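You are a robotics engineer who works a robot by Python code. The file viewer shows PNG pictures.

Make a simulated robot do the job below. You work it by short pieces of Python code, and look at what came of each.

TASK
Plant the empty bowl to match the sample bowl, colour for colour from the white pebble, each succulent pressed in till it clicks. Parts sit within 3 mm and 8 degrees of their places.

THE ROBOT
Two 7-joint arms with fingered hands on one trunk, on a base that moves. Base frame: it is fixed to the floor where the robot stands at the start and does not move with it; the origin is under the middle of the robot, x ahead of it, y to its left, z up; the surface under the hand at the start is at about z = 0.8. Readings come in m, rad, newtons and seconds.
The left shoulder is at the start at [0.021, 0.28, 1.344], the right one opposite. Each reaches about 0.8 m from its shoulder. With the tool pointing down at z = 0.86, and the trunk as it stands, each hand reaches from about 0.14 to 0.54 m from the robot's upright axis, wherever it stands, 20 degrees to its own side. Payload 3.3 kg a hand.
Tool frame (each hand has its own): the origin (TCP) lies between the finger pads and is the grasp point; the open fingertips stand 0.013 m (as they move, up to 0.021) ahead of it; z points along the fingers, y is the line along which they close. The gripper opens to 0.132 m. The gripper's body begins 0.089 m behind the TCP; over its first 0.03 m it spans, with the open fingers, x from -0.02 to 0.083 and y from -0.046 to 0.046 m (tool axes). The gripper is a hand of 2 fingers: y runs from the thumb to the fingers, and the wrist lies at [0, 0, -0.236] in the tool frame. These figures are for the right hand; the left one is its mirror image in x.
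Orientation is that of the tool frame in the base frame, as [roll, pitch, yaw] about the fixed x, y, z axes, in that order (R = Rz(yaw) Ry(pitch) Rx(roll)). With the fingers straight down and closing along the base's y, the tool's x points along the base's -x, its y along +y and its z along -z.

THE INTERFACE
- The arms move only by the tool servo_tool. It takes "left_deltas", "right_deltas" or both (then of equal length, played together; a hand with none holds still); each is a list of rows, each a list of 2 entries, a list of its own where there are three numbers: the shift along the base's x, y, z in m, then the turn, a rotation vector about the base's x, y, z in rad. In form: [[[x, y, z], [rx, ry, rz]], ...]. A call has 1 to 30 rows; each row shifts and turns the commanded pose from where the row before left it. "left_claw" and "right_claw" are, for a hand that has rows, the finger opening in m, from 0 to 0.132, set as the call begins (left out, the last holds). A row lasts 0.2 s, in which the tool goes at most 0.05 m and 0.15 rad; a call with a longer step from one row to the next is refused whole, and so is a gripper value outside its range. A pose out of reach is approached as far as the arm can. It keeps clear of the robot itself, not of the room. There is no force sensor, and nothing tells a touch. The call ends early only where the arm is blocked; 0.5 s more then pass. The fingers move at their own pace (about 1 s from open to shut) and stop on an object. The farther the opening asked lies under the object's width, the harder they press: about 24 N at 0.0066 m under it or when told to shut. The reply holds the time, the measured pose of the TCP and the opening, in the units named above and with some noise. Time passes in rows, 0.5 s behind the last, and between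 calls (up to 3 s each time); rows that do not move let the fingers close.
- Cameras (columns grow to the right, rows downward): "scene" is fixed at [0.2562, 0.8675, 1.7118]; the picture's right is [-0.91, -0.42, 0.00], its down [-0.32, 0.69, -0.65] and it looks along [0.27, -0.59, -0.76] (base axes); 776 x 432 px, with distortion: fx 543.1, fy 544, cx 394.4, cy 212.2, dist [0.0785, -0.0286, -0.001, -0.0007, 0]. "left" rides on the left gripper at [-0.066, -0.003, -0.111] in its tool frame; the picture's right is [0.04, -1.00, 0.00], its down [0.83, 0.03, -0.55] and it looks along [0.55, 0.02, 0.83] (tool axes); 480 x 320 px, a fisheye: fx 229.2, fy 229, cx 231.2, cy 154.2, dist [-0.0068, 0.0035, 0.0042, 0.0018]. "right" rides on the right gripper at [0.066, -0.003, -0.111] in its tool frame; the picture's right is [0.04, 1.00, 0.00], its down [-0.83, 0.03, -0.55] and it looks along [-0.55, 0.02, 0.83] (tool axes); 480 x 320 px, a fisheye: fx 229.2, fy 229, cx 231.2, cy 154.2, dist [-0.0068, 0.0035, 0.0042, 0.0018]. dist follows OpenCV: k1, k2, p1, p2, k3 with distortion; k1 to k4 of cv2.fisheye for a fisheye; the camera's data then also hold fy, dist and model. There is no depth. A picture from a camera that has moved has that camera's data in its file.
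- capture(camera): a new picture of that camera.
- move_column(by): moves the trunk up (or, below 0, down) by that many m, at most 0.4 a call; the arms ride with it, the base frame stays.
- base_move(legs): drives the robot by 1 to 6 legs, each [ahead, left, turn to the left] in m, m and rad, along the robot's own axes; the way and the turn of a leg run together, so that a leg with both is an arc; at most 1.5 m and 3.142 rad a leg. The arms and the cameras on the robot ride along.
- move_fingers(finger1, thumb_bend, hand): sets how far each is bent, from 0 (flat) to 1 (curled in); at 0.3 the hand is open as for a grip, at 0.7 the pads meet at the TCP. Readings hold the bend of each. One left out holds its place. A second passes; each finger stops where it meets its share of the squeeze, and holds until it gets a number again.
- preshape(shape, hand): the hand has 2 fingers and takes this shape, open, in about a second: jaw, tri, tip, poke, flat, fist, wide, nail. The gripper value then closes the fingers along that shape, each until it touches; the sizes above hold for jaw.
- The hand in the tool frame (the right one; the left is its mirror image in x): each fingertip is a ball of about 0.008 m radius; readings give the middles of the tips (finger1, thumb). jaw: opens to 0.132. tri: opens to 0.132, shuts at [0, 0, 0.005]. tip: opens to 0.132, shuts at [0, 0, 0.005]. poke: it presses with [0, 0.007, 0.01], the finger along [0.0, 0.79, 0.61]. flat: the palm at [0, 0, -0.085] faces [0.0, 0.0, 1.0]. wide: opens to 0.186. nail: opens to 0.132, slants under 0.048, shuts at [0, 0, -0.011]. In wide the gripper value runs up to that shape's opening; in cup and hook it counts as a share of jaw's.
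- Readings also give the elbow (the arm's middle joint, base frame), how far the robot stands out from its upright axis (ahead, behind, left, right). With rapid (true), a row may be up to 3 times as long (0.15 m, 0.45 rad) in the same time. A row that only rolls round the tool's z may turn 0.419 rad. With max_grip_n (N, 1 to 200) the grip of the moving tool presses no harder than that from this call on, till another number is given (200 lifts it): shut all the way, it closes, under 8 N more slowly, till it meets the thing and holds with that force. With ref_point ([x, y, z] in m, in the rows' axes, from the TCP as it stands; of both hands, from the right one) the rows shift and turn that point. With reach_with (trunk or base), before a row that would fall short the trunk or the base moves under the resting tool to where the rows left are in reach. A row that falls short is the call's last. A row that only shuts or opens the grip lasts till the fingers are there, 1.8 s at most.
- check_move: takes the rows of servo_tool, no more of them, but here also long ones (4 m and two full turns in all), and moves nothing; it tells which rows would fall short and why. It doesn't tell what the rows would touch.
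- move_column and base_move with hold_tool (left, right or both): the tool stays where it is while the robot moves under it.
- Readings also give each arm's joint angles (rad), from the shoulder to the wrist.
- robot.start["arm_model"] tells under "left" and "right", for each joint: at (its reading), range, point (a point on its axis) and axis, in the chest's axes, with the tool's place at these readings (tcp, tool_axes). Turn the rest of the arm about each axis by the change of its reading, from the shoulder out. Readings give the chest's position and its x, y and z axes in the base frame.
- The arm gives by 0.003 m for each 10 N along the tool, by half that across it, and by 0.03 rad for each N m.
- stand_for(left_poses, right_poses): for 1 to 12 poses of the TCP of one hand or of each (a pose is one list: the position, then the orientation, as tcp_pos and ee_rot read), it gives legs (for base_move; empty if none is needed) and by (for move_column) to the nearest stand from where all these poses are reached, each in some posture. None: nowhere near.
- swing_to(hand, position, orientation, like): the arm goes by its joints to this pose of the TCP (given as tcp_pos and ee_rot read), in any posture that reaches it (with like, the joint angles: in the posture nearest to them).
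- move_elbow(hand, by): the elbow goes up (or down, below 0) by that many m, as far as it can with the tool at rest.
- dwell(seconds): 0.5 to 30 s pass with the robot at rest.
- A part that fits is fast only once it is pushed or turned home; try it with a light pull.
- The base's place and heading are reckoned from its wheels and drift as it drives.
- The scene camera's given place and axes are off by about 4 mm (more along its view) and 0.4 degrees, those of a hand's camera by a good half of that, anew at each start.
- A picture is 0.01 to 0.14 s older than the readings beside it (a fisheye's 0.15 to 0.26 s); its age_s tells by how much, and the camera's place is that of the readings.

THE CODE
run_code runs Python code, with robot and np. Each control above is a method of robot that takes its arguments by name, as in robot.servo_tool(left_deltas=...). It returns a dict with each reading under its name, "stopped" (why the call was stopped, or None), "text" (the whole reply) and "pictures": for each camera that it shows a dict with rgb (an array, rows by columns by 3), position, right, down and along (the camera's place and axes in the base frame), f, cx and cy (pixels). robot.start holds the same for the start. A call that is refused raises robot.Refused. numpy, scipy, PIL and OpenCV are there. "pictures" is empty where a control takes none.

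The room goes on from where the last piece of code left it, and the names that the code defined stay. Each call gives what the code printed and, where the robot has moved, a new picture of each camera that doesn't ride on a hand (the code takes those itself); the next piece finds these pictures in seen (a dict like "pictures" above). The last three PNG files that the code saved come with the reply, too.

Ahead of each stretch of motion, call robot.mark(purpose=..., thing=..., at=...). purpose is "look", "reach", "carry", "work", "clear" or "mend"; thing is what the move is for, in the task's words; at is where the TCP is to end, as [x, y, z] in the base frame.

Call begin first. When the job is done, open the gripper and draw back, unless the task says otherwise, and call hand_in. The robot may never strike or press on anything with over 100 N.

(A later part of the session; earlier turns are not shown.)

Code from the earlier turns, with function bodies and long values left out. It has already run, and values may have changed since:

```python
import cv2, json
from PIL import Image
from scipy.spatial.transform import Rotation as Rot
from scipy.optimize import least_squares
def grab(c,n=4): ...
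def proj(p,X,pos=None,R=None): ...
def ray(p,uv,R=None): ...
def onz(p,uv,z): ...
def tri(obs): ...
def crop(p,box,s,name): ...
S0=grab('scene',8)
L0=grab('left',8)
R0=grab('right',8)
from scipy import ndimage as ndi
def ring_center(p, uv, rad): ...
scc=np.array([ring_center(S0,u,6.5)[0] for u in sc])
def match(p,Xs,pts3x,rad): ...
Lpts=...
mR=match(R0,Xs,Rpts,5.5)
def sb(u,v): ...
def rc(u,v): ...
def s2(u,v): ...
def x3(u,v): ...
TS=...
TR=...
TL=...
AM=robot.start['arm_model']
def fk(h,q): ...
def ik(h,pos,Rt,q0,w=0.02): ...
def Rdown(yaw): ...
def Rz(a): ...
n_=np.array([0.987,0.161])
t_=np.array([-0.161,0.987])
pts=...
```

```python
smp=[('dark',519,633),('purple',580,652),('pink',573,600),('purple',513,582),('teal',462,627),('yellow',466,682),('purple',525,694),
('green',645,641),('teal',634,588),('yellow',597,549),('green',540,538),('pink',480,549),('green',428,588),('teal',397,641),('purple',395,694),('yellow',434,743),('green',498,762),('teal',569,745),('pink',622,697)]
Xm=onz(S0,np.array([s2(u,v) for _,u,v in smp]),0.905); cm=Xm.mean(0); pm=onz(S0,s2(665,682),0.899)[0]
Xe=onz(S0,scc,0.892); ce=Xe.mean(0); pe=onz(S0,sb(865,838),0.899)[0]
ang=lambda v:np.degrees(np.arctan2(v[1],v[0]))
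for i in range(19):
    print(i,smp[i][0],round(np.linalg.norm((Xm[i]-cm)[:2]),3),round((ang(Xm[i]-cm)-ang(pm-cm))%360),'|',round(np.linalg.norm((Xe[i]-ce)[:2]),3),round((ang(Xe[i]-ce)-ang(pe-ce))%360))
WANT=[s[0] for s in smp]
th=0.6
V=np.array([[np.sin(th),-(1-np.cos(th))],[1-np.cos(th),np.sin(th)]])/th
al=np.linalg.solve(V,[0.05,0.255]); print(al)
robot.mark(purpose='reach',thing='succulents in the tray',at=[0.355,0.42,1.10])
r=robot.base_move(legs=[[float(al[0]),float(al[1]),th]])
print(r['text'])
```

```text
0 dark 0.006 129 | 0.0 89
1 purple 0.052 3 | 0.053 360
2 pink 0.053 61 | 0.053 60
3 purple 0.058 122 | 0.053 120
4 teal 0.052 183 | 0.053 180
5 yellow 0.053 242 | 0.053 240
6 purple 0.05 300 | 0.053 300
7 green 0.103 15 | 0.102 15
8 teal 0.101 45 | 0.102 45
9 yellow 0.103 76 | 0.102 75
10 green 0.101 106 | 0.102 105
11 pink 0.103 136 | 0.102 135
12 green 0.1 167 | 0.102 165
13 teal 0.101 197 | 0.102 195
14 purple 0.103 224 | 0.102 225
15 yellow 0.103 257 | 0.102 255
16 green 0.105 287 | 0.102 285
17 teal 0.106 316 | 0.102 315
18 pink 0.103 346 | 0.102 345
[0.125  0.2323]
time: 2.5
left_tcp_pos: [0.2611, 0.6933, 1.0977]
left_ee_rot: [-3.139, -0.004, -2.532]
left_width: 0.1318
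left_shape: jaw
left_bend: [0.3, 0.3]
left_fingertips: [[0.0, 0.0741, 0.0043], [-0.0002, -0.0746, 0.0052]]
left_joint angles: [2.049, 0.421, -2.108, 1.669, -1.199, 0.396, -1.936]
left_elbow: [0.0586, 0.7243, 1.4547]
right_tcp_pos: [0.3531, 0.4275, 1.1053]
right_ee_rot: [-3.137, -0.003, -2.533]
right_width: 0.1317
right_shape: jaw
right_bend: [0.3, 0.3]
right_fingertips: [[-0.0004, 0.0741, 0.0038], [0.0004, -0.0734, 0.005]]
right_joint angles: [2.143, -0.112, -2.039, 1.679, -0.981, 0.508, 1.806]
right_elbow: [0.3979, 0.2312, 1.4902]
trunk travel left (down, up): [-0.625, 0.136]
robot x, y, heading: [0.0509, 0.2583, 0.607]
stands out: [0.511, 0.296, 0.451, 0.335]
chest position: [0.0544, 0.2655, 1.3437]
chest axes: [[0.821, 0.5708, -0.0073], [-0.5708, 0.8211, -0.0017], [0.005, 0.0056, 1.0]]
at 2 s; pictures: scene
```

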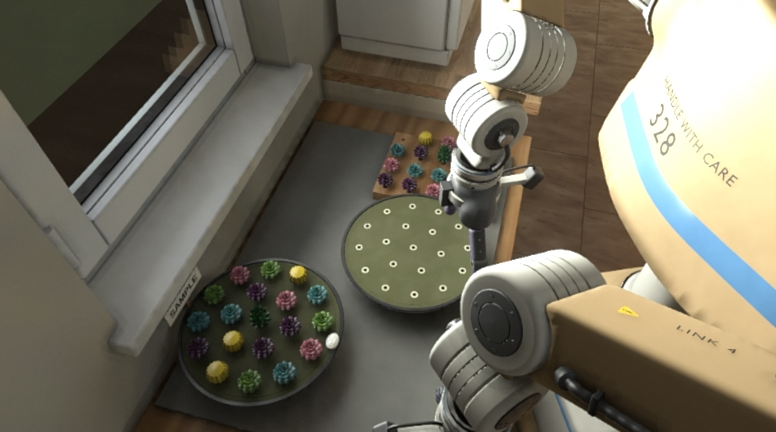

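```python
def tagpose(p,r):
    h=p['cam']; p['tcp']=np.array(r[h+'_tcp_pos']); p['Rt']=Rot.from_euler('xyz',r[h+'_ee_rot']).as_matrix(); p['width']=r[h+'_width']; p['tips']=r[h+'_fingertips']; return p
last=r
R1=tagpose(grab('right',6),r);L1=tagpose(grab('left',6),r)
for p in (R1,L1): print((p['position']-p['tcp'])@p['Rt'],'\n',p['Rt'].T@p['R'])
for p in (R0,L0):
    tagpose(p,robot.start); print((p['position']-p['tcp'])@p['Rt'],'\n',p['Rt'].T@p['R'])
crop(R1,(0,0,480,320),3,'a.png');crop(L1,(0,0,480,320),3,'b.png')
```

```text
[ 0.0661 -0.0032 -0.1099] 
 [[ 0.0407 -0.8325 -0.5526]
 [ 0.9992  0.0341  0.0222]
 [ 0.0003 -0.553   0.8332]]
[-0.0645 -0.0027 -0.1098] 
 [[ 0.0413  0.8332  0.5515]
 [-0.9991  0.0337  0.0238]
 [ 0.0013 -0.552   0.8339]]
[ 0.0659 -0.0026 -0.111 ] 
 [[ 0.0416 -0.8315 -0.554 ]
 [ 0.9991  0.0348  0.0228]
 [ 0.0003 -0.5544  0.8322]]
[-0.0663 -0.0028 -0.1092] 
 [[ 0.0389  0.8336  0.5509]
 [-0.9992  0.0319  0.0223]
 [ 0.001  -0.5514  0.8342]]
at 2 s; pictures: a.png, b.png
```

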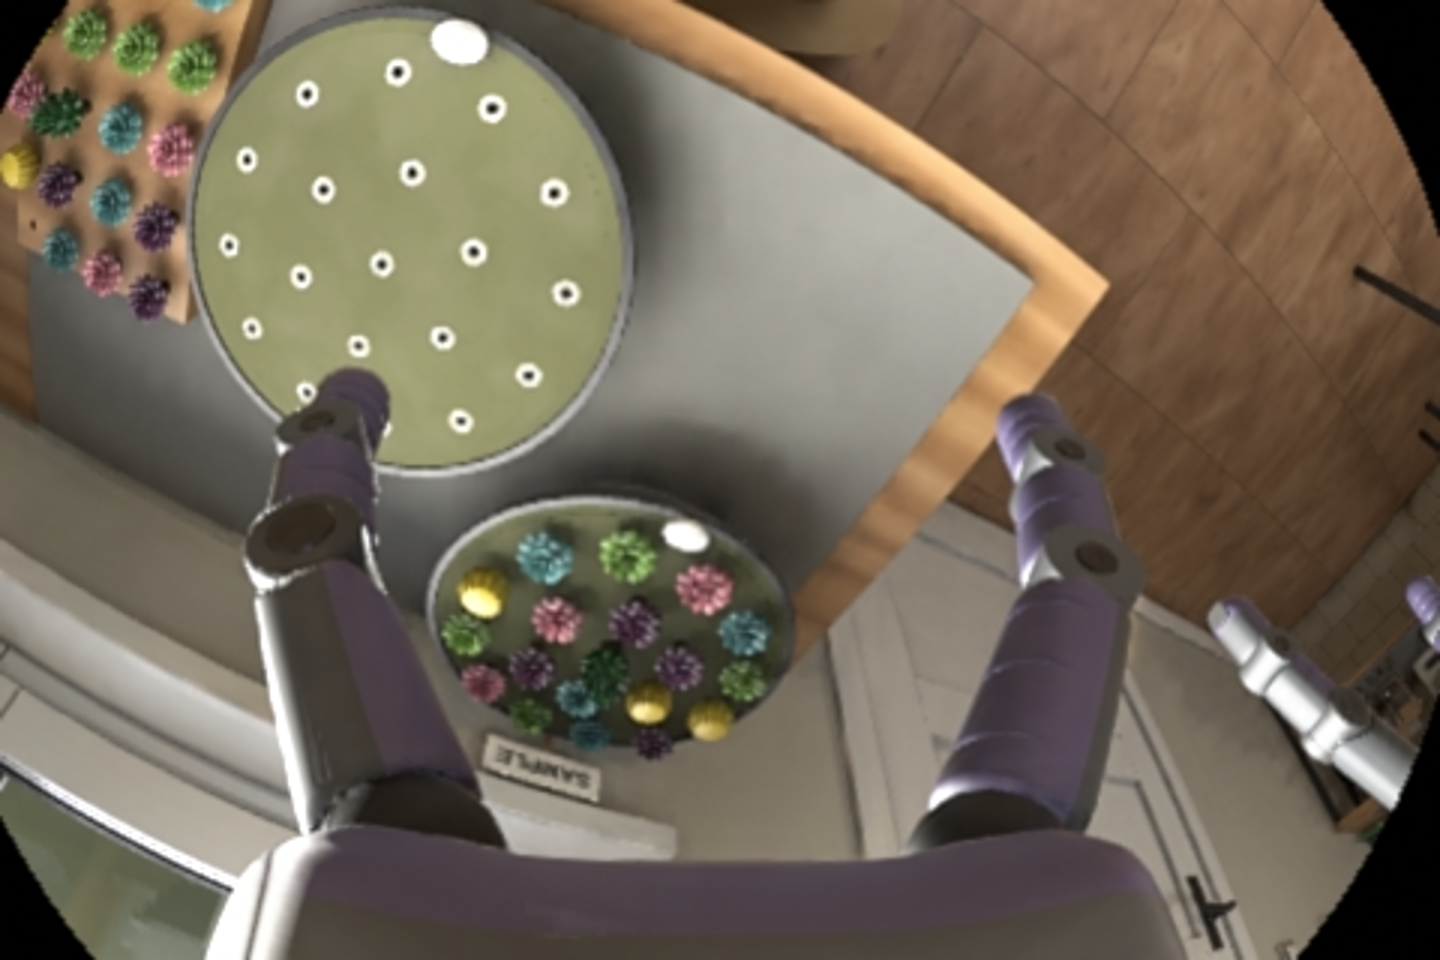

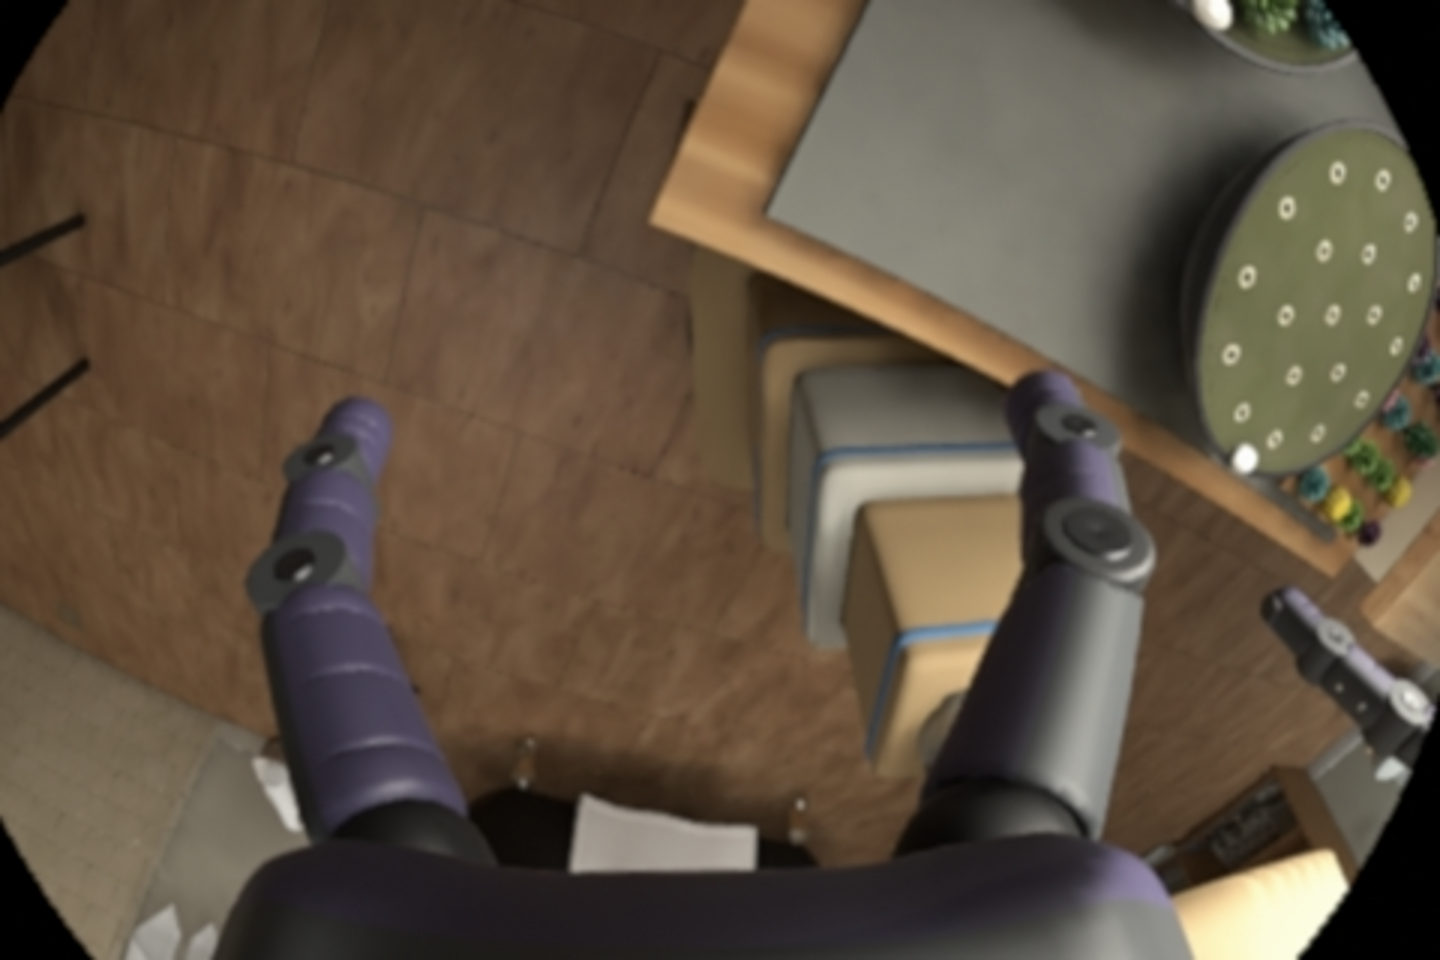

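```python
def pose_of(r,h='right'): return np.array(r[h+'_tcp_pos']),Rot.from_euler('xyz',r[h+'_ee_rot']).as_matrix()
CMD={'right':pose_of(last,'right'),'left':pose_of(last,'left')}
LOG=[]
def rows_from(h,poses):
    p0,R_0=CMD[h]; rows=[]
    for p,Rr in poses:
        rows.append([list(map(float,p-p0)),list(map(float,Rot.from_matrix(Rr@R_0.T).as_rotvec()))]); p0,R_0=p,Rr
    return rows
def play(poses,claw=None,h='right',**kw):
    global last
    rows=rows_from(h,poses)
    a={h+'_deltas':rows}
    if claw is not None: a[h+'_claw']=float(claw)
    r=robot.servo_tool(**a,**kw)
    CMD[h]=(np.array(poses[-1][0]),poses[-1][1]); last=r
    p,Rr=pose_of(r,h)
    LOG.append((r['time'],h,CMD[h][0].copy(),p,r[h+'_width']))
    print(f"t={r['time']} n={len(rows)} tcp={p} err_mm={np.round((p-CMD[h][0])*1000,1)} rot_mrad={np.round(Rot.from_matrix(Rr@CMD[h][1].T).as_rotvec()*1000)} w={r[h+'_width']} stopped={r['stopped']}")
    return r
def line(p1,R_1,h='right',v=0.04,w=0.13,start=None):
    p0,R_0=CMD[h] if start is None else start
    rv=Rot.from_matrix(R_1@R_0.T).as_rotvec(); p1=np.array(p1,float)
    n=max(1,int(np.ceil(max(np.linalg.norm(p1-p0)/v,np.linalg.norm(rv)/w))))
    while True:
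        u=np.arange(n+1)/n; s=0.5*u+0.5*(u*u*(3-2*u))
        ds=np.diff(s).max()
        if ds*np.linalg.norm(p1-p0)<=min(0.049,v*1.25) and ds*np.linalg.norm(rv)<=0.148: break
        n+=1
    return [(p0+(p1-p0)*k,Rot.from_rotvec(rv*k).as_matrix()@R_0) for k in s[1:]]
def Rc(deg): # closing direction (tool y) azimuth in degrees, tool down
    return Rdown(np.pi+np.radians(deg-90))
P=line([0.41,0.265,1.02],Rc(148))
print(robot.check_move(right_deltas=rows_from('right',P))['text'])
robot.mark(purpose='reach',thing='first succulent in the tray',at=[0.42,-0.045,0.86])
r=play(P,claw=0.05)
print(r['text'])
R2=tagpose(grab('right',6),r); S2=grab('scene',6)
crop(R2,(0,0,480,320),3,'a.png');crop(S2,(340,60,540,300),5,'b.png')
```

```text
every row is in reach
right fingertips at the last pose, as now bent (base frame): [[0.348, 0.302, 1.015], [0.473, 0.223, 1.015]]
t=4.6 n=5 tcp=[0.4113 0.2623 1.0215] err_mm=[ 1.3 -2.7  1.5] rot_mrad=[-1.  5.  0.] w=0.0492 stopped=None
time: 4.6
left_tcp_pos: [0.2611, 0.6909, 1.0977]
left_ee_rot: [-3.14, -0.001, -2.534]
left_width: 0.1318
left_shape: jaw
left_bend: [0.3, 0.3]
left_fingertips: [[0.0, 0.0741, 0.0043], [-0.0002, -0.0746, 0.0052]]
left_joint angles: [2.051, 0.421, -2.107, 1.669, -1.201, 0.398, -1.936]
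left_elbow: [0.0591, 0.7244, 1.4591]
right_tcp_pos: [0.4113, 0.2623, 1.0215]
right_ee_rot: [3.138, -0.003, -2.129]
right_width: 0.0492
right_shape: jaw
right_bend: [0.55, 0.55]
right_fingertips: [[0.0004, 0.0335, 0.0045], [-0.0005, -0.034, 0.0049]]
right_joint angles: [1.984, 0.398, -2.204, 2.218, -0.979, 0.04, 1.306]
right_elbow: [0.4989, 0.1147, 1.4405]
right joints allow a turn about the tool's z of: [1.745, -4.363]
trunk travel left (down, up): [-0.625, 0.136]
robot x, y, heading: [0.051, 0.258, 0.607]
stands out: [0.51, 0.296, 0.449, 0.44]
chest position: [0.0559, 0.2639, 1.342]
chest axes: [[0.8213, 0.5705, -0.0071], [-0.5705, 0.8213, -0.0001], [0.0058, 0.0041, 1.0]]
at 5 s; pictures: scene, a.png, b.png
```

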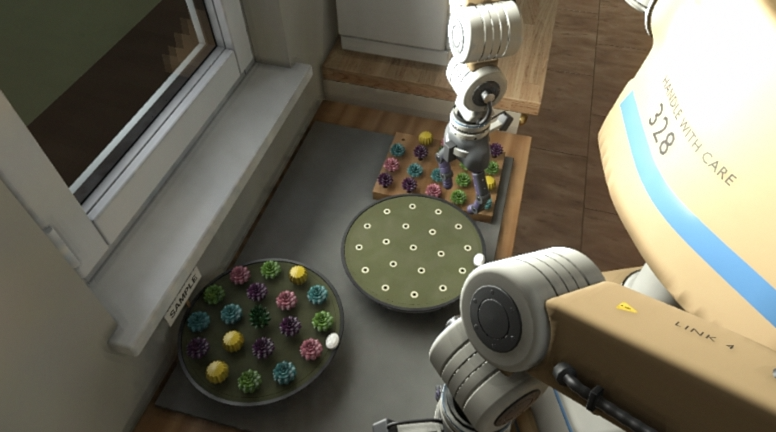

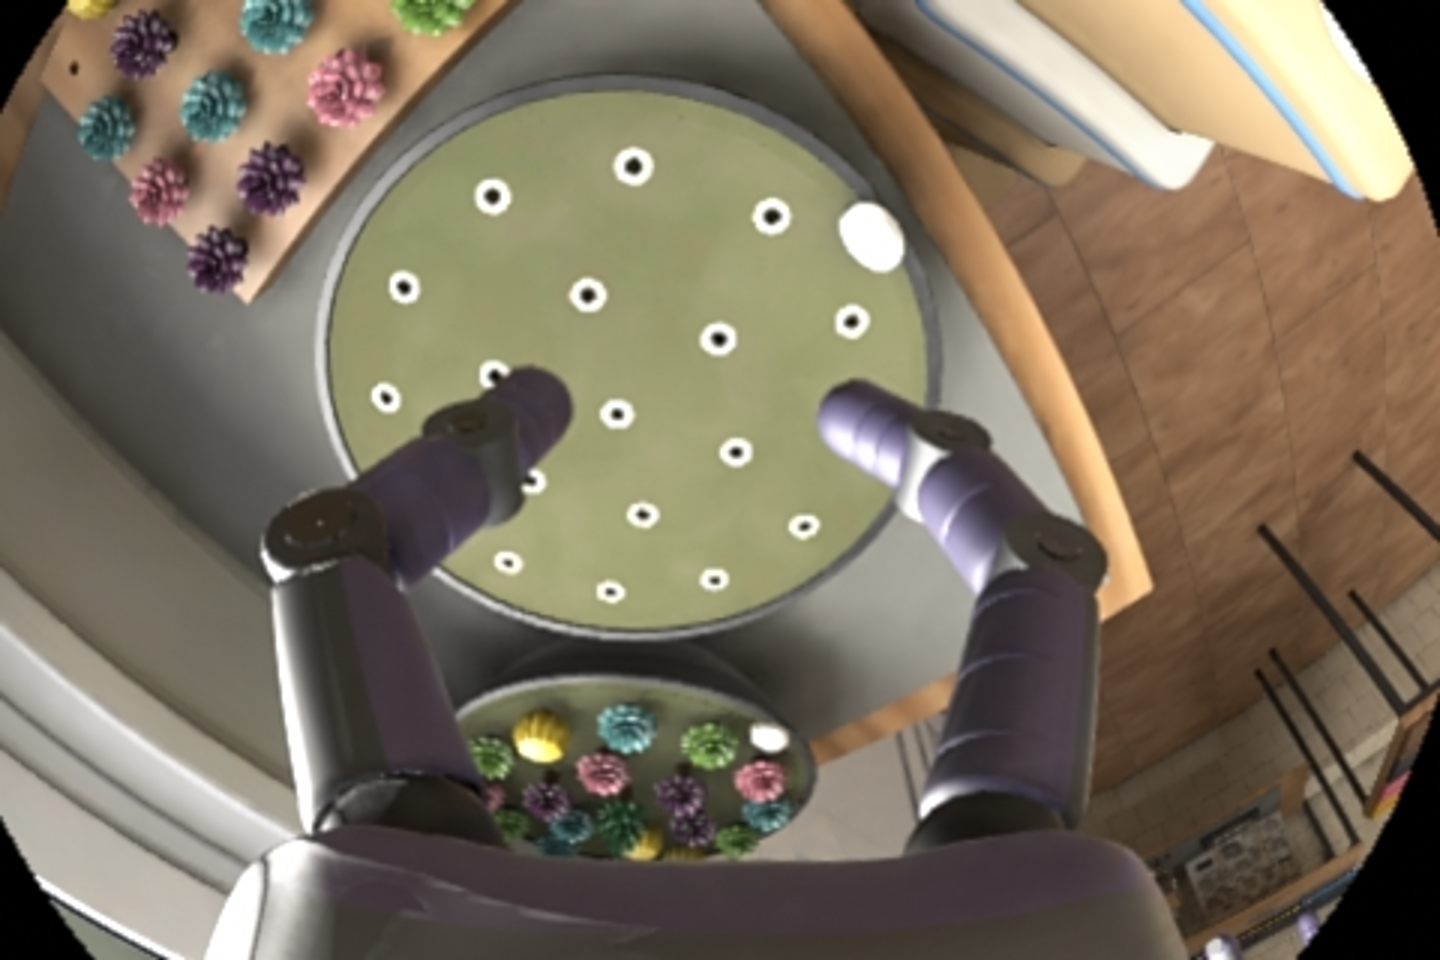

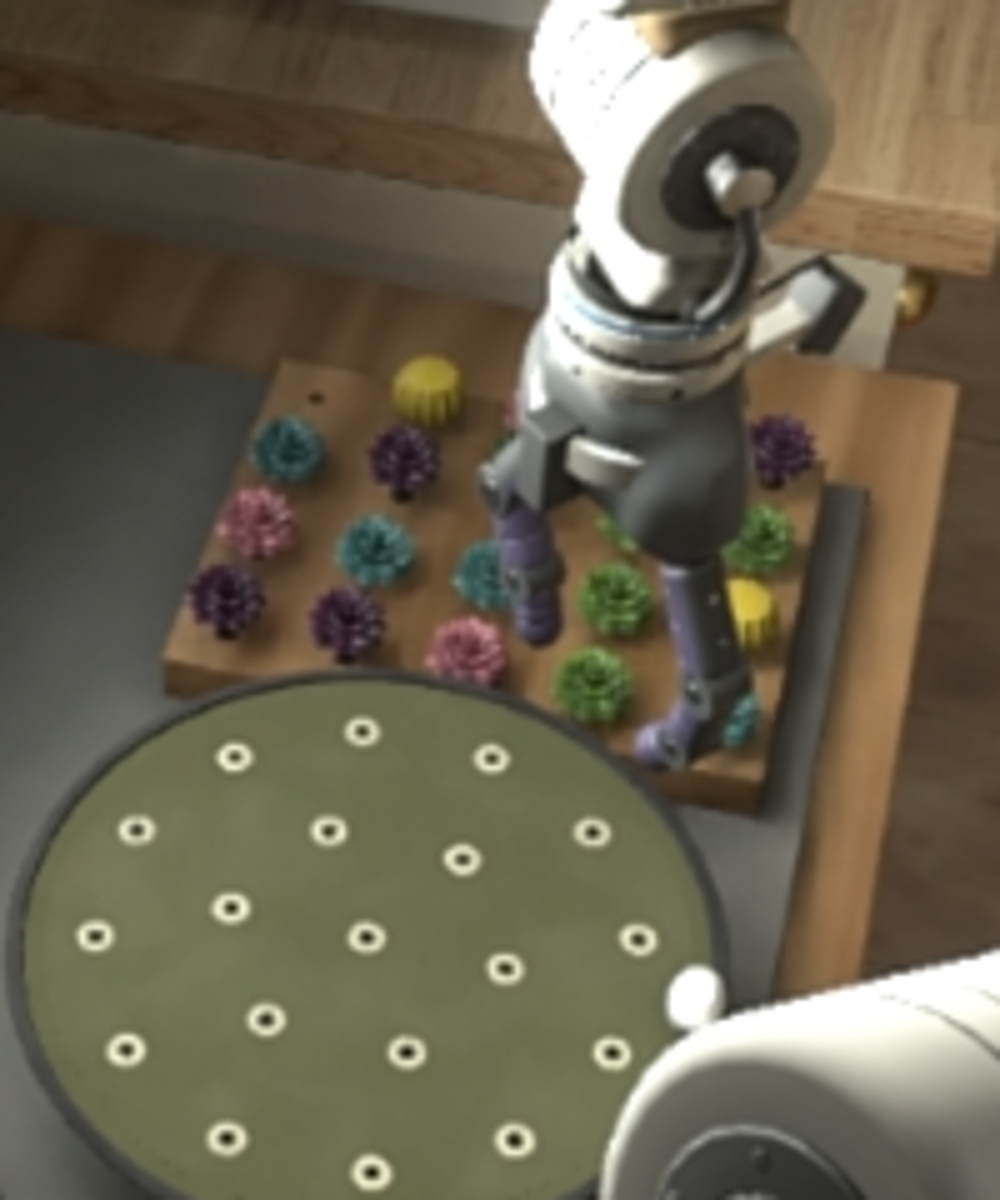

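```python
L2=tagpose(grab('left',4),r)
print('left cam',L1['position'],L2['position'], Rot.from_matrix(L2['R']@L1['R'].T).as_rotvec())
print((R2['position']-R2['tcp'])@R2['Rt'])
ANG=np.radians(np.r_[0,np.arange(6)*60,15+np.arange(12)*30])
def pattern(b):
    rad=np.r_[0,[b[4]]*6,[b[5]]*12]
    return np.c_[b[0]+rad*np.cos(ANG+b[3]),b[1]+rad*np.sin(ANG+b[3]),np.full(19,b[2])]
B0=np.array([0.474,0.301,0.888,np.radians(190.5),0.052,0.1005])
def assign(p,pts3x,Xs):
    out={}
    pr=proj(p,Xs)
    for q in np.array(pts3x)/3-1/3:
        i=int(np.argmin(np.linalg.norm(pr-q,axis=1)))
        rad=0.0125/np.linalg.norm(Xs[i]-p['position'])*229+1
        out[i]=ring_center(p,q,rad)[0]
    return out
P0=pattern(B0)
R0['rings']={int(k):v for k,v in mR.items()}; L0['rings']=assign(L0,Lpts,P0); S0['rings']={i:scc[i] for i in range(19)}
R1['rings']=assign(R1,[(397,72),(307,94),(492,108),(247,159),(412,173),(323,189),(554,192),(229,245),(473,252),(381,264),(301,276),(566,293),(252,328),(442,337),(358,345),(528,375),(461,421)],P0)
R2['rings']=assign(R2,[(633,166),(492,196),(771,216),(404,287),(588,295),(851,321),(718,339),(386,397),(617,414),(736,452),(643,514),(804,526),(508,562),(714,580),(610,592)],P0)
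L1['rings']=assign(L1,[(1338,172),(1383,180),(1287,207),(1324,250),(1368,254),(1247,276),(1286,315),(1332,314),(1374,314),(1231,354),(1294,375),(1338,372),(1242,412)],P0)
for p in (R0,L0,R1,R2,L1): print(sorted(p['rings']))
# per-view PnP with the pattern -> bowl pose implied by each view
def bowl_from(p,b=B0,pos=None,R=None):
    ids=list(p['rings']); uv=np.array([p['rings'][i] for i in ids])
    loc=pattern(np.r_[0,0,0,0,b[4],b[5]])[ids]
    f=lambda x:(proj(p,loc@(Rot.from_rotvec([x[4],x[5],0]).as_matrix()@Rz(x[3])).T+x[:3],pos,R)-uv).ravel()
    s=least_squares(f,np.r_[b[:4],0,0]); return s.x,np.sqrt(np.mean(s.fun**2))
for n,p in dict(S0=S0,R0=R0,L0=L0,R1=R1,R2=R2,L1=L1).items(): print(n,*bowl_from(p))
# finger geometry in tool frame
NOM_T=np.array([0.066,-0.003,-0.111]); NOM_R=R2['Rt'].T@R2['R']
def tool_on_x(p,uv,x):
    d=ray(p,uv,R=NOM_R)[0]; return NOM_T+d*(x-NOM_T[0])/d[0]
for nm,uv,x in [('pip',(320,523),.012),('dip',(465,424),.011),('dip',(958,434),.011),('pip',(1060,545),.012),('tip',(532,407),0),('tip',(858,419),0)]:
    print(nm,tool_on_x(R2,x3(*uv),x))
print(proj(R2,np.array(R2['tips']),NOM_T,NOM_R)*3+1)
```

```text
left cam [0.3157 0.7285 1.2072] [0.318  0.7261 1.208 ] [ 0.0005 -0.0009 -0.0044]
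[ 0.0653 -0.0022 -0.1102]
[0, 1, 2, 3, 4, 5, 6, 7, 8, 13, 14, 15, 16, 17, 18]
[0, 1, 2, 3, 5, 6, 7, 8, 9, 15, 16, 17, 18]
[0, 1, 2, 3, 4, 5, 6, 7, 8, 9, 10, 11, 14, 15, 16, 17, 18]
[0, 1, 2, 5, 6, 7, 8, 9, 10, 11, 13, 14, 15, 16, 18]
[0, 1, 2, 3, 4, 5, 6, 13, 14, 15, 16, 17, 18]
S0 [ 0.4761  0.3058  0.9044  3.3044 -0.0045 -0.0055] 0.05981633461856055
R0 [ 0.4734  0.2967  0.8902  3.3014 -0.0036  0.0051] 0.07812541172225554
L0 [ 0.4728  0.3016  0.8896  3.3039  0.0014 -0.0008] 0.08122324076956715
R1 [ 0.472   0.3112  0.89    3.3077 -0.0064 -0.0048] 0.07334293620757577
R2 [ 0.4736  0.309   0.8891  3.3056 -0.0053 -0.0033] 0.09353878683562236
L1 [ 0.4706  0.317   0.8907  3.3114 -0.0019 -0.0021] 0.06696655165757621
pip [ 0.012  -0.0511 -0.0471]
dip [ 0.011  -0.038  -0.0189]
dip [ 0.011   0.0434 -0.0166]
pip [ 0.012   0.049  -0.0469]
tip [ 0.     -0.033   0.0067]
tip [0.     0.0321 0.0064]
[[866.2115 421.7863]
 [525.0537 413.0246]]
at 5 s; pictures: none, as the robot has not moved
```

```python
def overlay(p,box,s,name,curves=(),pts=()):
    im=np.array(Image.fromarray(p['rgb']).crop(box).resize(((box[2]-box[0])*s,(box[3]-box[1])*s),Image.BICUBIC)).copy()
    T=lambda uv:((np.atleast_2d(uv)+0.5-[box[0],box[1]])*s-0.5)
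    for c,col in curves: cv2.polylines(im,[np.round(T(c)*16).astype(np.int32)],True,col,1,cv2.LINE_AA,4)
    for c,col in pts:
        for q in T(c): cv2.drawMarker(im,(int(round(q[0])),int(round(q[1]))),col,cv2.MARKER_CROSS,9,1)
    if name: Image.fromarray(im).save(name)
    return im
def sphere_sil(c,rad,eye,n=60):
    d=c-eye;D=np.linalg.norm(d);d=d/D; a=np.cross(d,[0,1,0.1]);a/=np.linalg.norm(a);b=np.cross(d,a)
    t=np.linspace(0,2*np.pi,n,endpoint=False); rr=rad*np.sqrt(1-(rad/D)**2)
    return c-d*rad*rad/D+rr*(np.outer(np.cos(t),a)+np.outer(np.sin(t),b))
ims=[]
for p,box in [(R2,(140,110,330,170)),]:
    cs=[(proj(p,sphere_sil(np.array(t),0.008,NOM_T),NOM_T,NOM_R),(255,0,0)) for t in p['tips']]
    overlay(p,box,8,'a.png',cs)
cs=[(proj(R1,sphere_sil(np.array(t),0.008,NOM_T),NOM_T,NOM_R),(255,0,0)) for t in R1['tips']]
a=overlay(R1,(85,110,145,170),10,None,cs);b=overlay(R1,(320,115,380,175),10,None,cs)
Image.fromarray(np.hstack([a,b])).save('b.png')
L2['rings']={i:ring_center(L2,v,6.3)[0] for i,v in L1['rings'].items()}
print(bowl_from(L2), np.mean([L2['rings'][i]-L1['rings'][i] for i in L1['rings']],0))
```

```text
(array([ 0.4709,  0.3147,  0.8914,  3.3061, -0.0016, -0.0013]), np.float64(0.07054750802536178)) [-0.215 -0.012]
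at 5 s; pictures: a.png, b.png
```

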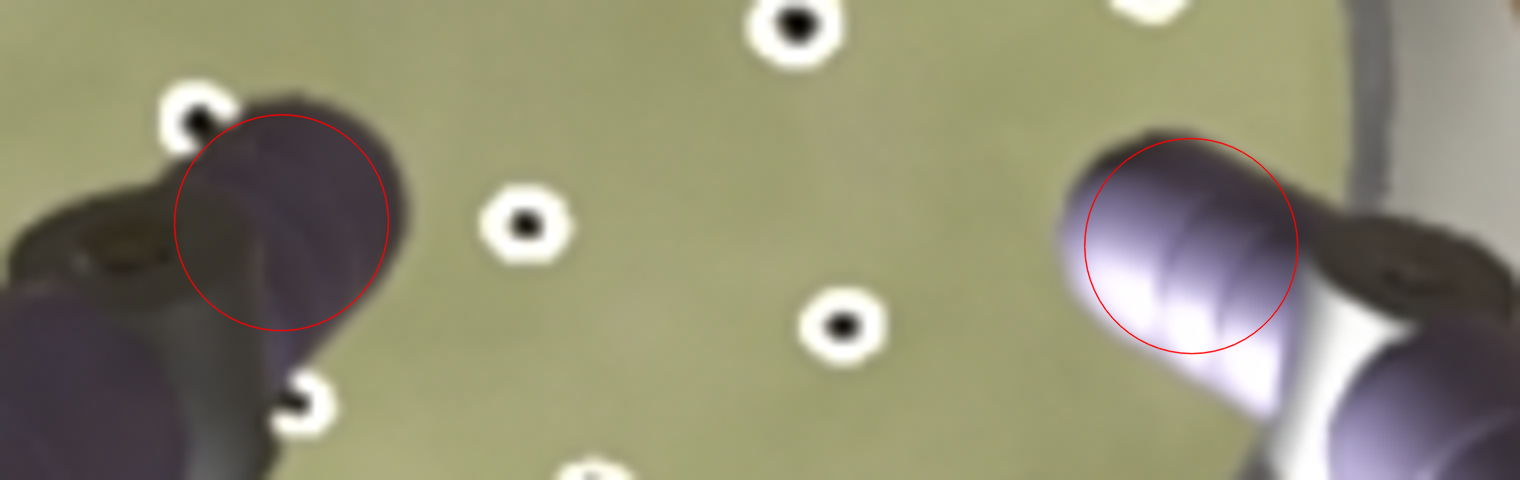

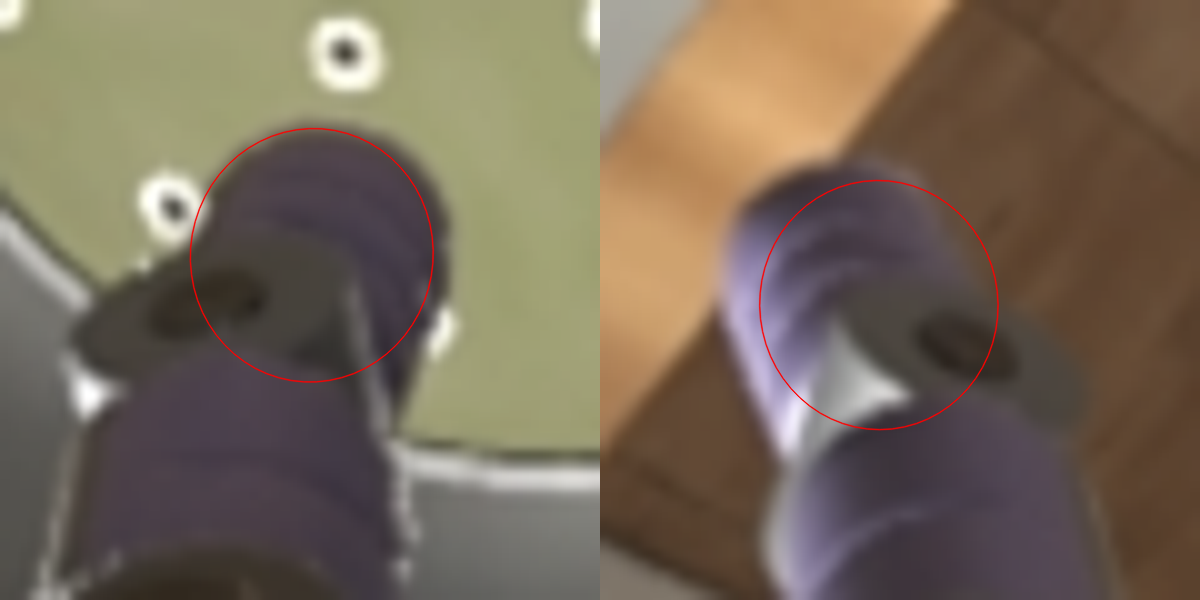

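```python
R2b=grab('right',12)
crop(R2b,(0,0,170,110),9,'a.png');crop(R2b,(145,215,285,295),10,'b.png')
Sb=grab('scene',12); crop(Sb,(365,122,455,202),14,'c.png')
```

```text
at 5 s; pictures: a.png, b.png, c.png
```

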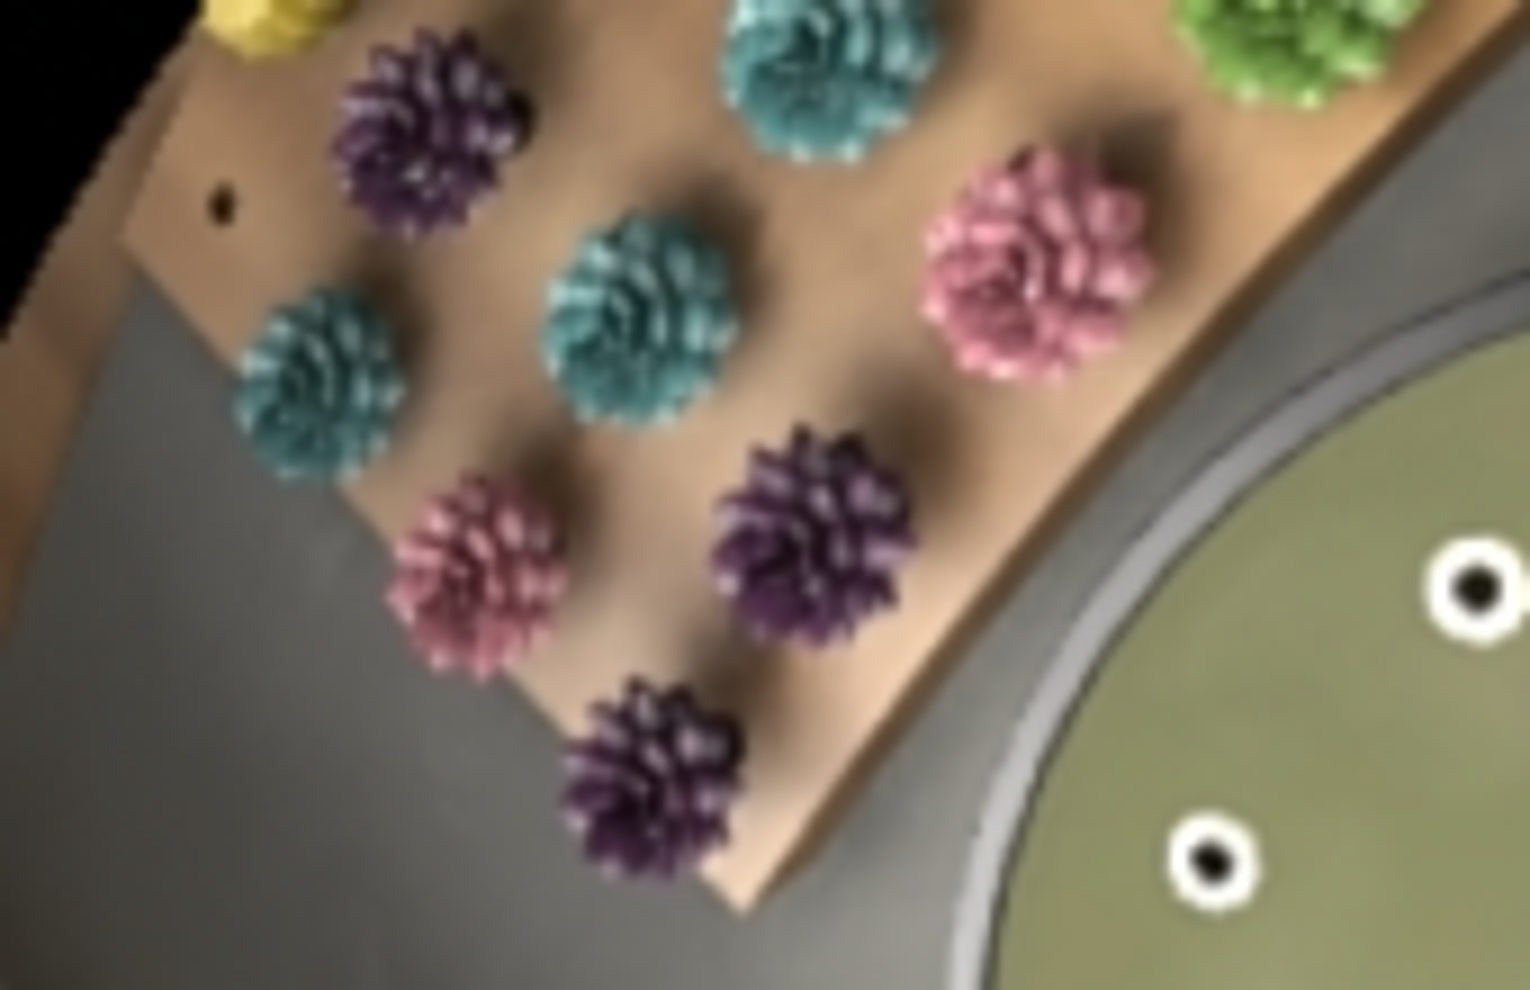

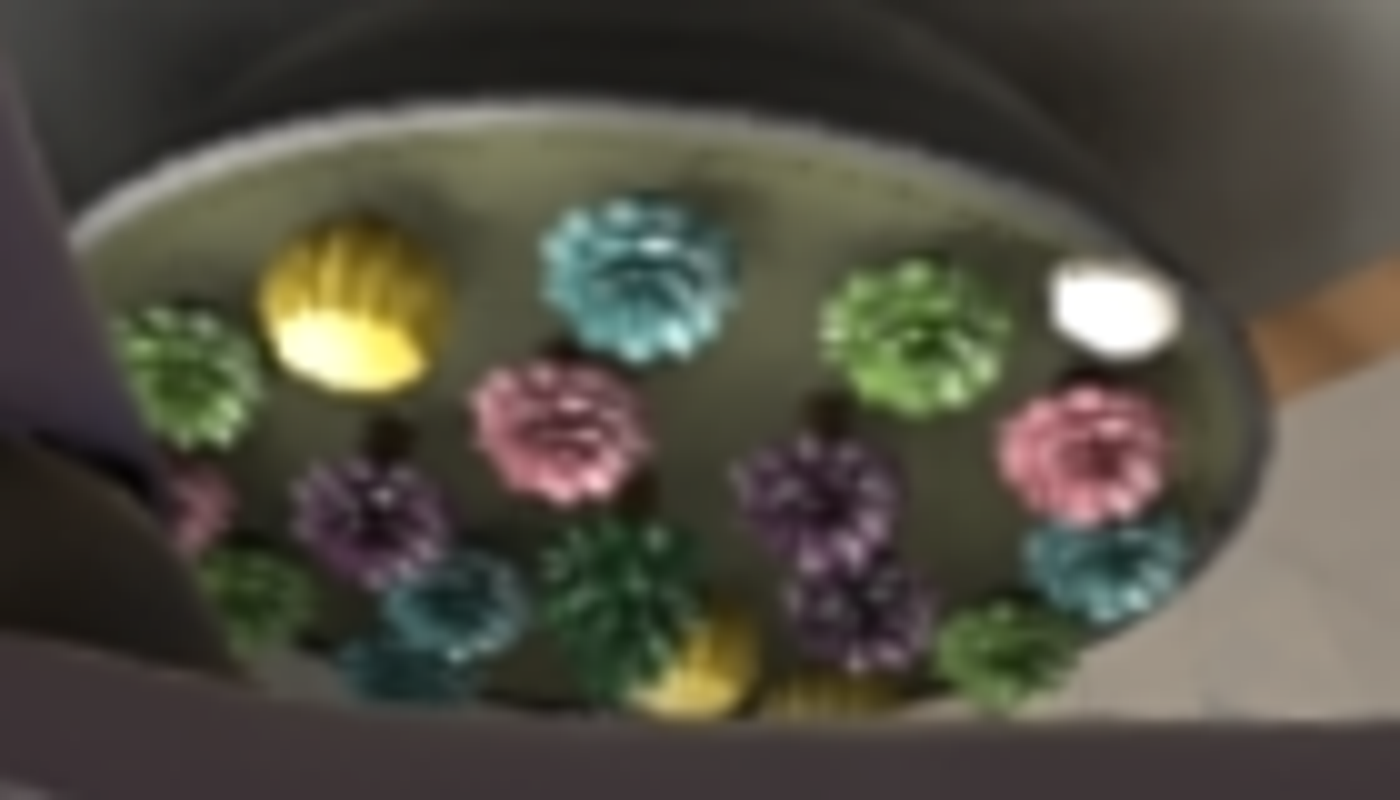

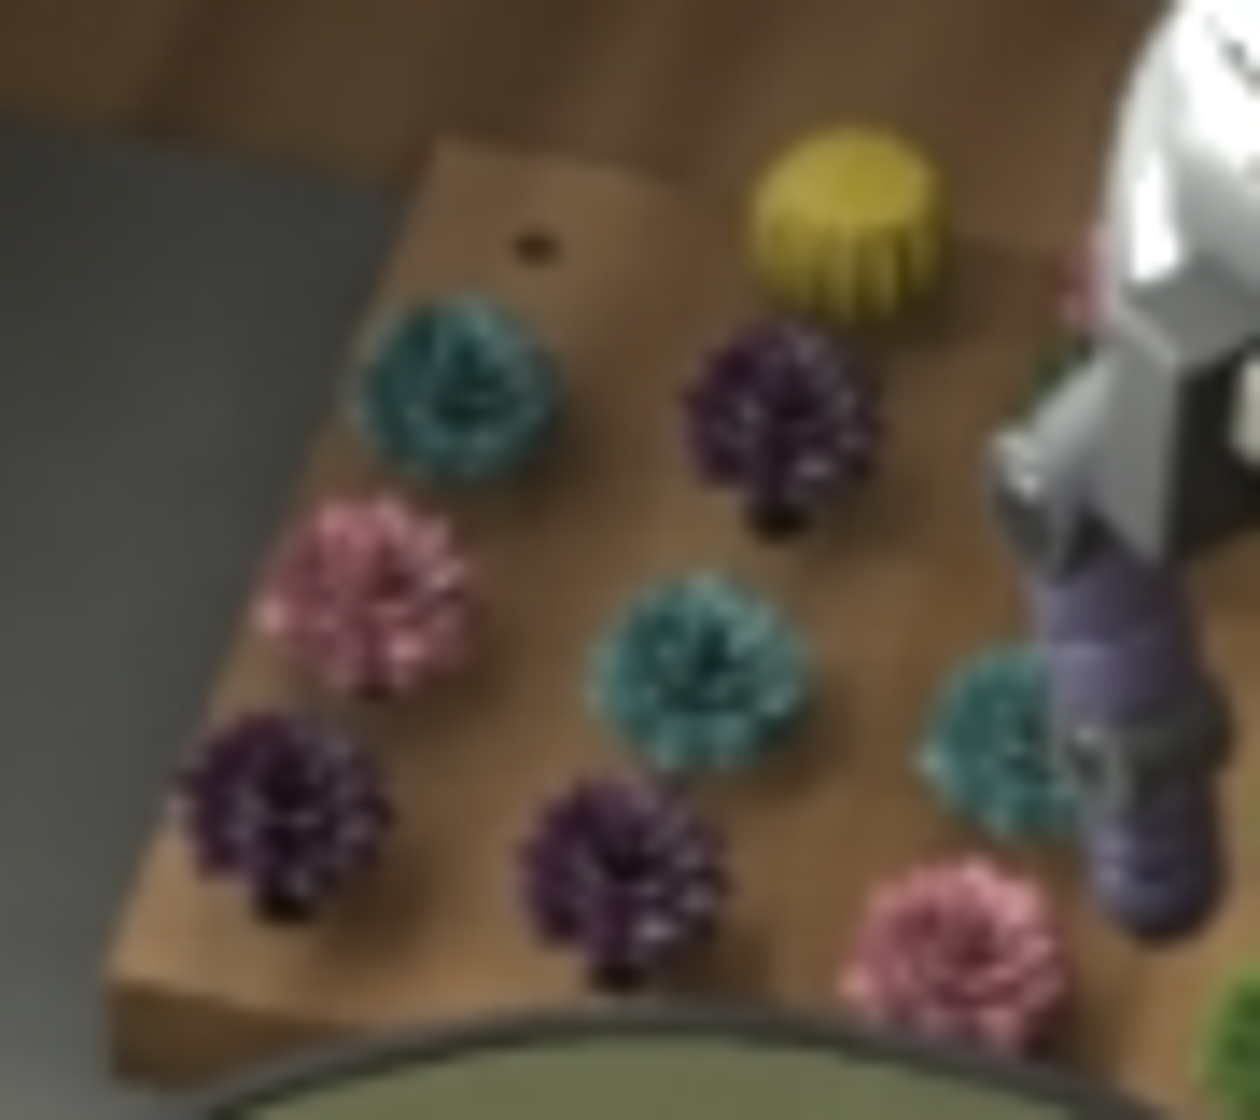

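```python
TRAY={(0,0):'purple',(0,1):'green',(0,2):'yellow',(0,3):'teal',(1,0):'yellow',(1,1):'green',(1,2):'green',(1,3):'green',
(2,0):'pink',(2,1):'dark',(2,2):'teal',(2,3):'pink',(3,0):'yellow',(3,1):'purple',(3,2):'teal',(3,3):'purple',(4,1):'teal',(4,2):'pink',(4,3):'purple'}
TYPES=['green','teal','pink','yellow','purple','dark']
HUE={'green':(72,125,.22),'teal':(140,215,.12),'pink':(325,372,.15),'yellow':(41,66,.45),'purple':(270,350,.12),'dark':(95,165,.2)}
def head_mask(p,uv,rad,typ,s=4):
    n=int(rad*1.6*s); g=np.arange(-n,n+1)/s
    X,Y=np.meshgrid(uv[0]+g,uv[1]+g)
    P=cv2.remap(p['f32'],X.astype(np.float32),Y.astype(np.float32),cv2.INTER_LINEAR)
    hsv=cv2.cvtColor(np.clip(P/255,0,1).astype(np.float32),cv2.COLOR_RGB2HSV)
    lo,hi,sm=HUE[typ]; h=hsv[...,0]
    m=(((h>=lo)&(h<=hi))|((h+360>=lo)&(h+360<=hi)))&(hsv[...,1]>sm)
    rr=np.hypot(X-uv[0],Y-uv[1]); m&=rr<rad*1.5
    m=ndi.binary_fill_holes(ndi.binary_closing(m,iterations=2)); m=ndi.binary_opening(m,iterations=3)
    lab,k=ndi.label(m)
    if k==0: return None
    sz=ndi.sum(m&(rr<rad*.8),lab,range(1,k+1)); m=lab==1+np.argmax(sz)
    hull=cv2.convexHull(np.argwhere(m)[:,::-1].astype(np.int32))[:,0]
    mm=np.zeros(m.shape,np.uint8); cv2.fillConvexPoly(mm,hull,1); mm=mm>0
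    hl=np.c_[X[0,hull[:,0]],Y[hull[:,1],0]]
    return dict(c=np.array([X[mm].mean(),Y[mm].mean()]),r=np.sqrt(mm.sum()/np.pi)/s,hull=hl,solid=m.sum()/mm.sum())
def head_at(p,X,typ,pos=None,R=None):
    uv=proj(p,X,pos,R)[0]; e=p['position'] if pos is None else pos
    rad=0.0175/np.linalg.norm(X-e)*p['f']*1.05
    if not(rad*.9<uv[0]<p['rgb'].shape[1]-rad*.9 and rad*.9<uv[1]<p['rgb'].shape[0]-rad*.9): return None
    for it in range(2):
        o=head_mask(p,uv,rad,typ)
        if o is None: return None
        uv=o['c']
    o['rad']=rad; return o
def grid(T,k,z=0): # T: x,y,z,yaw,pitch_i,pitch_j
    v=Rz(T[3])@np.array([k[0]*T[4],k[1]*T[5],z]); return v+T[:3]
H0={'green':0.018,'teal':0.018,'pink':0.021,'yellow':0.023,'purple':0.026,'dark':0.028}
T0=np.array([0.422,-0.049,0.828,0.162,0.053,0.052])
shift={'R0':[0,0,0],'L0':[0,0,0],'S0':[0,0.0,0.016],'R1':[0,0.011,0],'R2':[0,0.01,0]}
V={'R0':R0,'L0':L0,'S0':S0,'R1':R1,'R2':R2}
ims=[]
for n,p in V.items():
    p['heads']={}
    for k,t in TRAY.items():
        o=head_at(p,grid(T0,k,H0[t])+shift[n],t)
        if o and o['solid']>0.8 and 0.75<o['r']/o['rad']<1.15: p['heads'][k]=o
    print(n,{k:round(o['r']/o['rad'],2) for k,o in p['heads'].items()})
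def show(p,box,s,name=None):
    return overlay(p,box,s,name,[(o['hull'],(255,0,0)) for o in p['heads'].values()],[(o['c'],(255,255,255)) for o in p['heads'].values()])
a=show(R0,(200,75,330,205),6);b=show(S0,(370,110,505,240),6);Image.fromarray(np.hstack([a,b])).save('a.png')
a=show(R1,(0,0,90,115),6);b=show(R2,(20,0,160,115),6);Image.fromarray(np.hstack([a,b])).save('b.png');show(L0,(280,0,410,100),7,'c.png');
```

```text
R0 {(0, 0): np.float64(0.8), (0, 1): np.float64(0.83), (0, 2): np.float64(0.77), (0, 3): np.float64(0.84), (1, 0): np.float64(0.8), (1, 1): np.float64(0.82), (1, 2): np.float64(0.8), (1, 3): np.float64(0.83), (2, 0): np.float64(0.91), (2, 2): np.float64(0.81), (2, 3): np.float64(0.9), (3, 0): np.float64(0.75), (3, 2): np.float64(0.8), (4, 1): np.float64(0.79), (4, 2): np.float64(0.9), (4, 3): np.float64(0.76)}
L0 {(0, 0): np.float64(0.76), (0, 1): np.float64(0.86), (0, 2): np.float64(0.94), (0, 3): np.float64(0.86), (1, 0): np.float64(0.97), (1, 1): np.float64(0.86), (1, 2): np.float64(0.87), (1, 3): np.float64(0.87), (2, 0): np.float64(0.97), (2, 1): np.float64(0.8), (2, 2): np.float64(0.91), (2, 3): np.float64(0.96)}
S0 {(0, 1): np.float64(0.79), (0, 2): np.float64(0.99), (0, 3): np.float64(0.82), (1, 0): np.float64(1.01), (1, 1): np.float64(0.81), (1, 2): np.float64(0.81), (1, 3): np.float64(0.81), (2, 2): np.float64(0.79), (2, 3): np.float64(0.87), (3, 0): np.float64(0.93), (3, 2): np.float64(0.8), (4, 1): np.float64(0.77), (4, 2): np.float64(0.88)}
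R1 {(1, 1): np.float64(0.87), (1, 2): np.float64(0.88), (1, 3): np.float64(0.87), (2, 0): np.float64(1.06), (2, 1): np.float64(0.89), (2, 2): np.float64(0.86), (2, 3): np.float64(0.96), (3, 0): np.float64(0.98), (3, 1): np.float64(0.78), (3, 2): np.float64(0.84), (3, 3): np.float64(0.79), (4, 1): np.float64(0.84), (4, 2): np.float64(0.98), (4, 3): np.float64(0.81)}
R2 {(2, 3): np.float64(0.97), (3, 1): np.float64(0.88), (3, 2): np.float64(0.91), (3, 3): np.float64(0.86), (4, 1): np.float64(0.92), (4, 2): np.float64(0.98), (4, 3): np.float64(0.85)}
at 5 s; pictures: a.png, b.png, c.png
```

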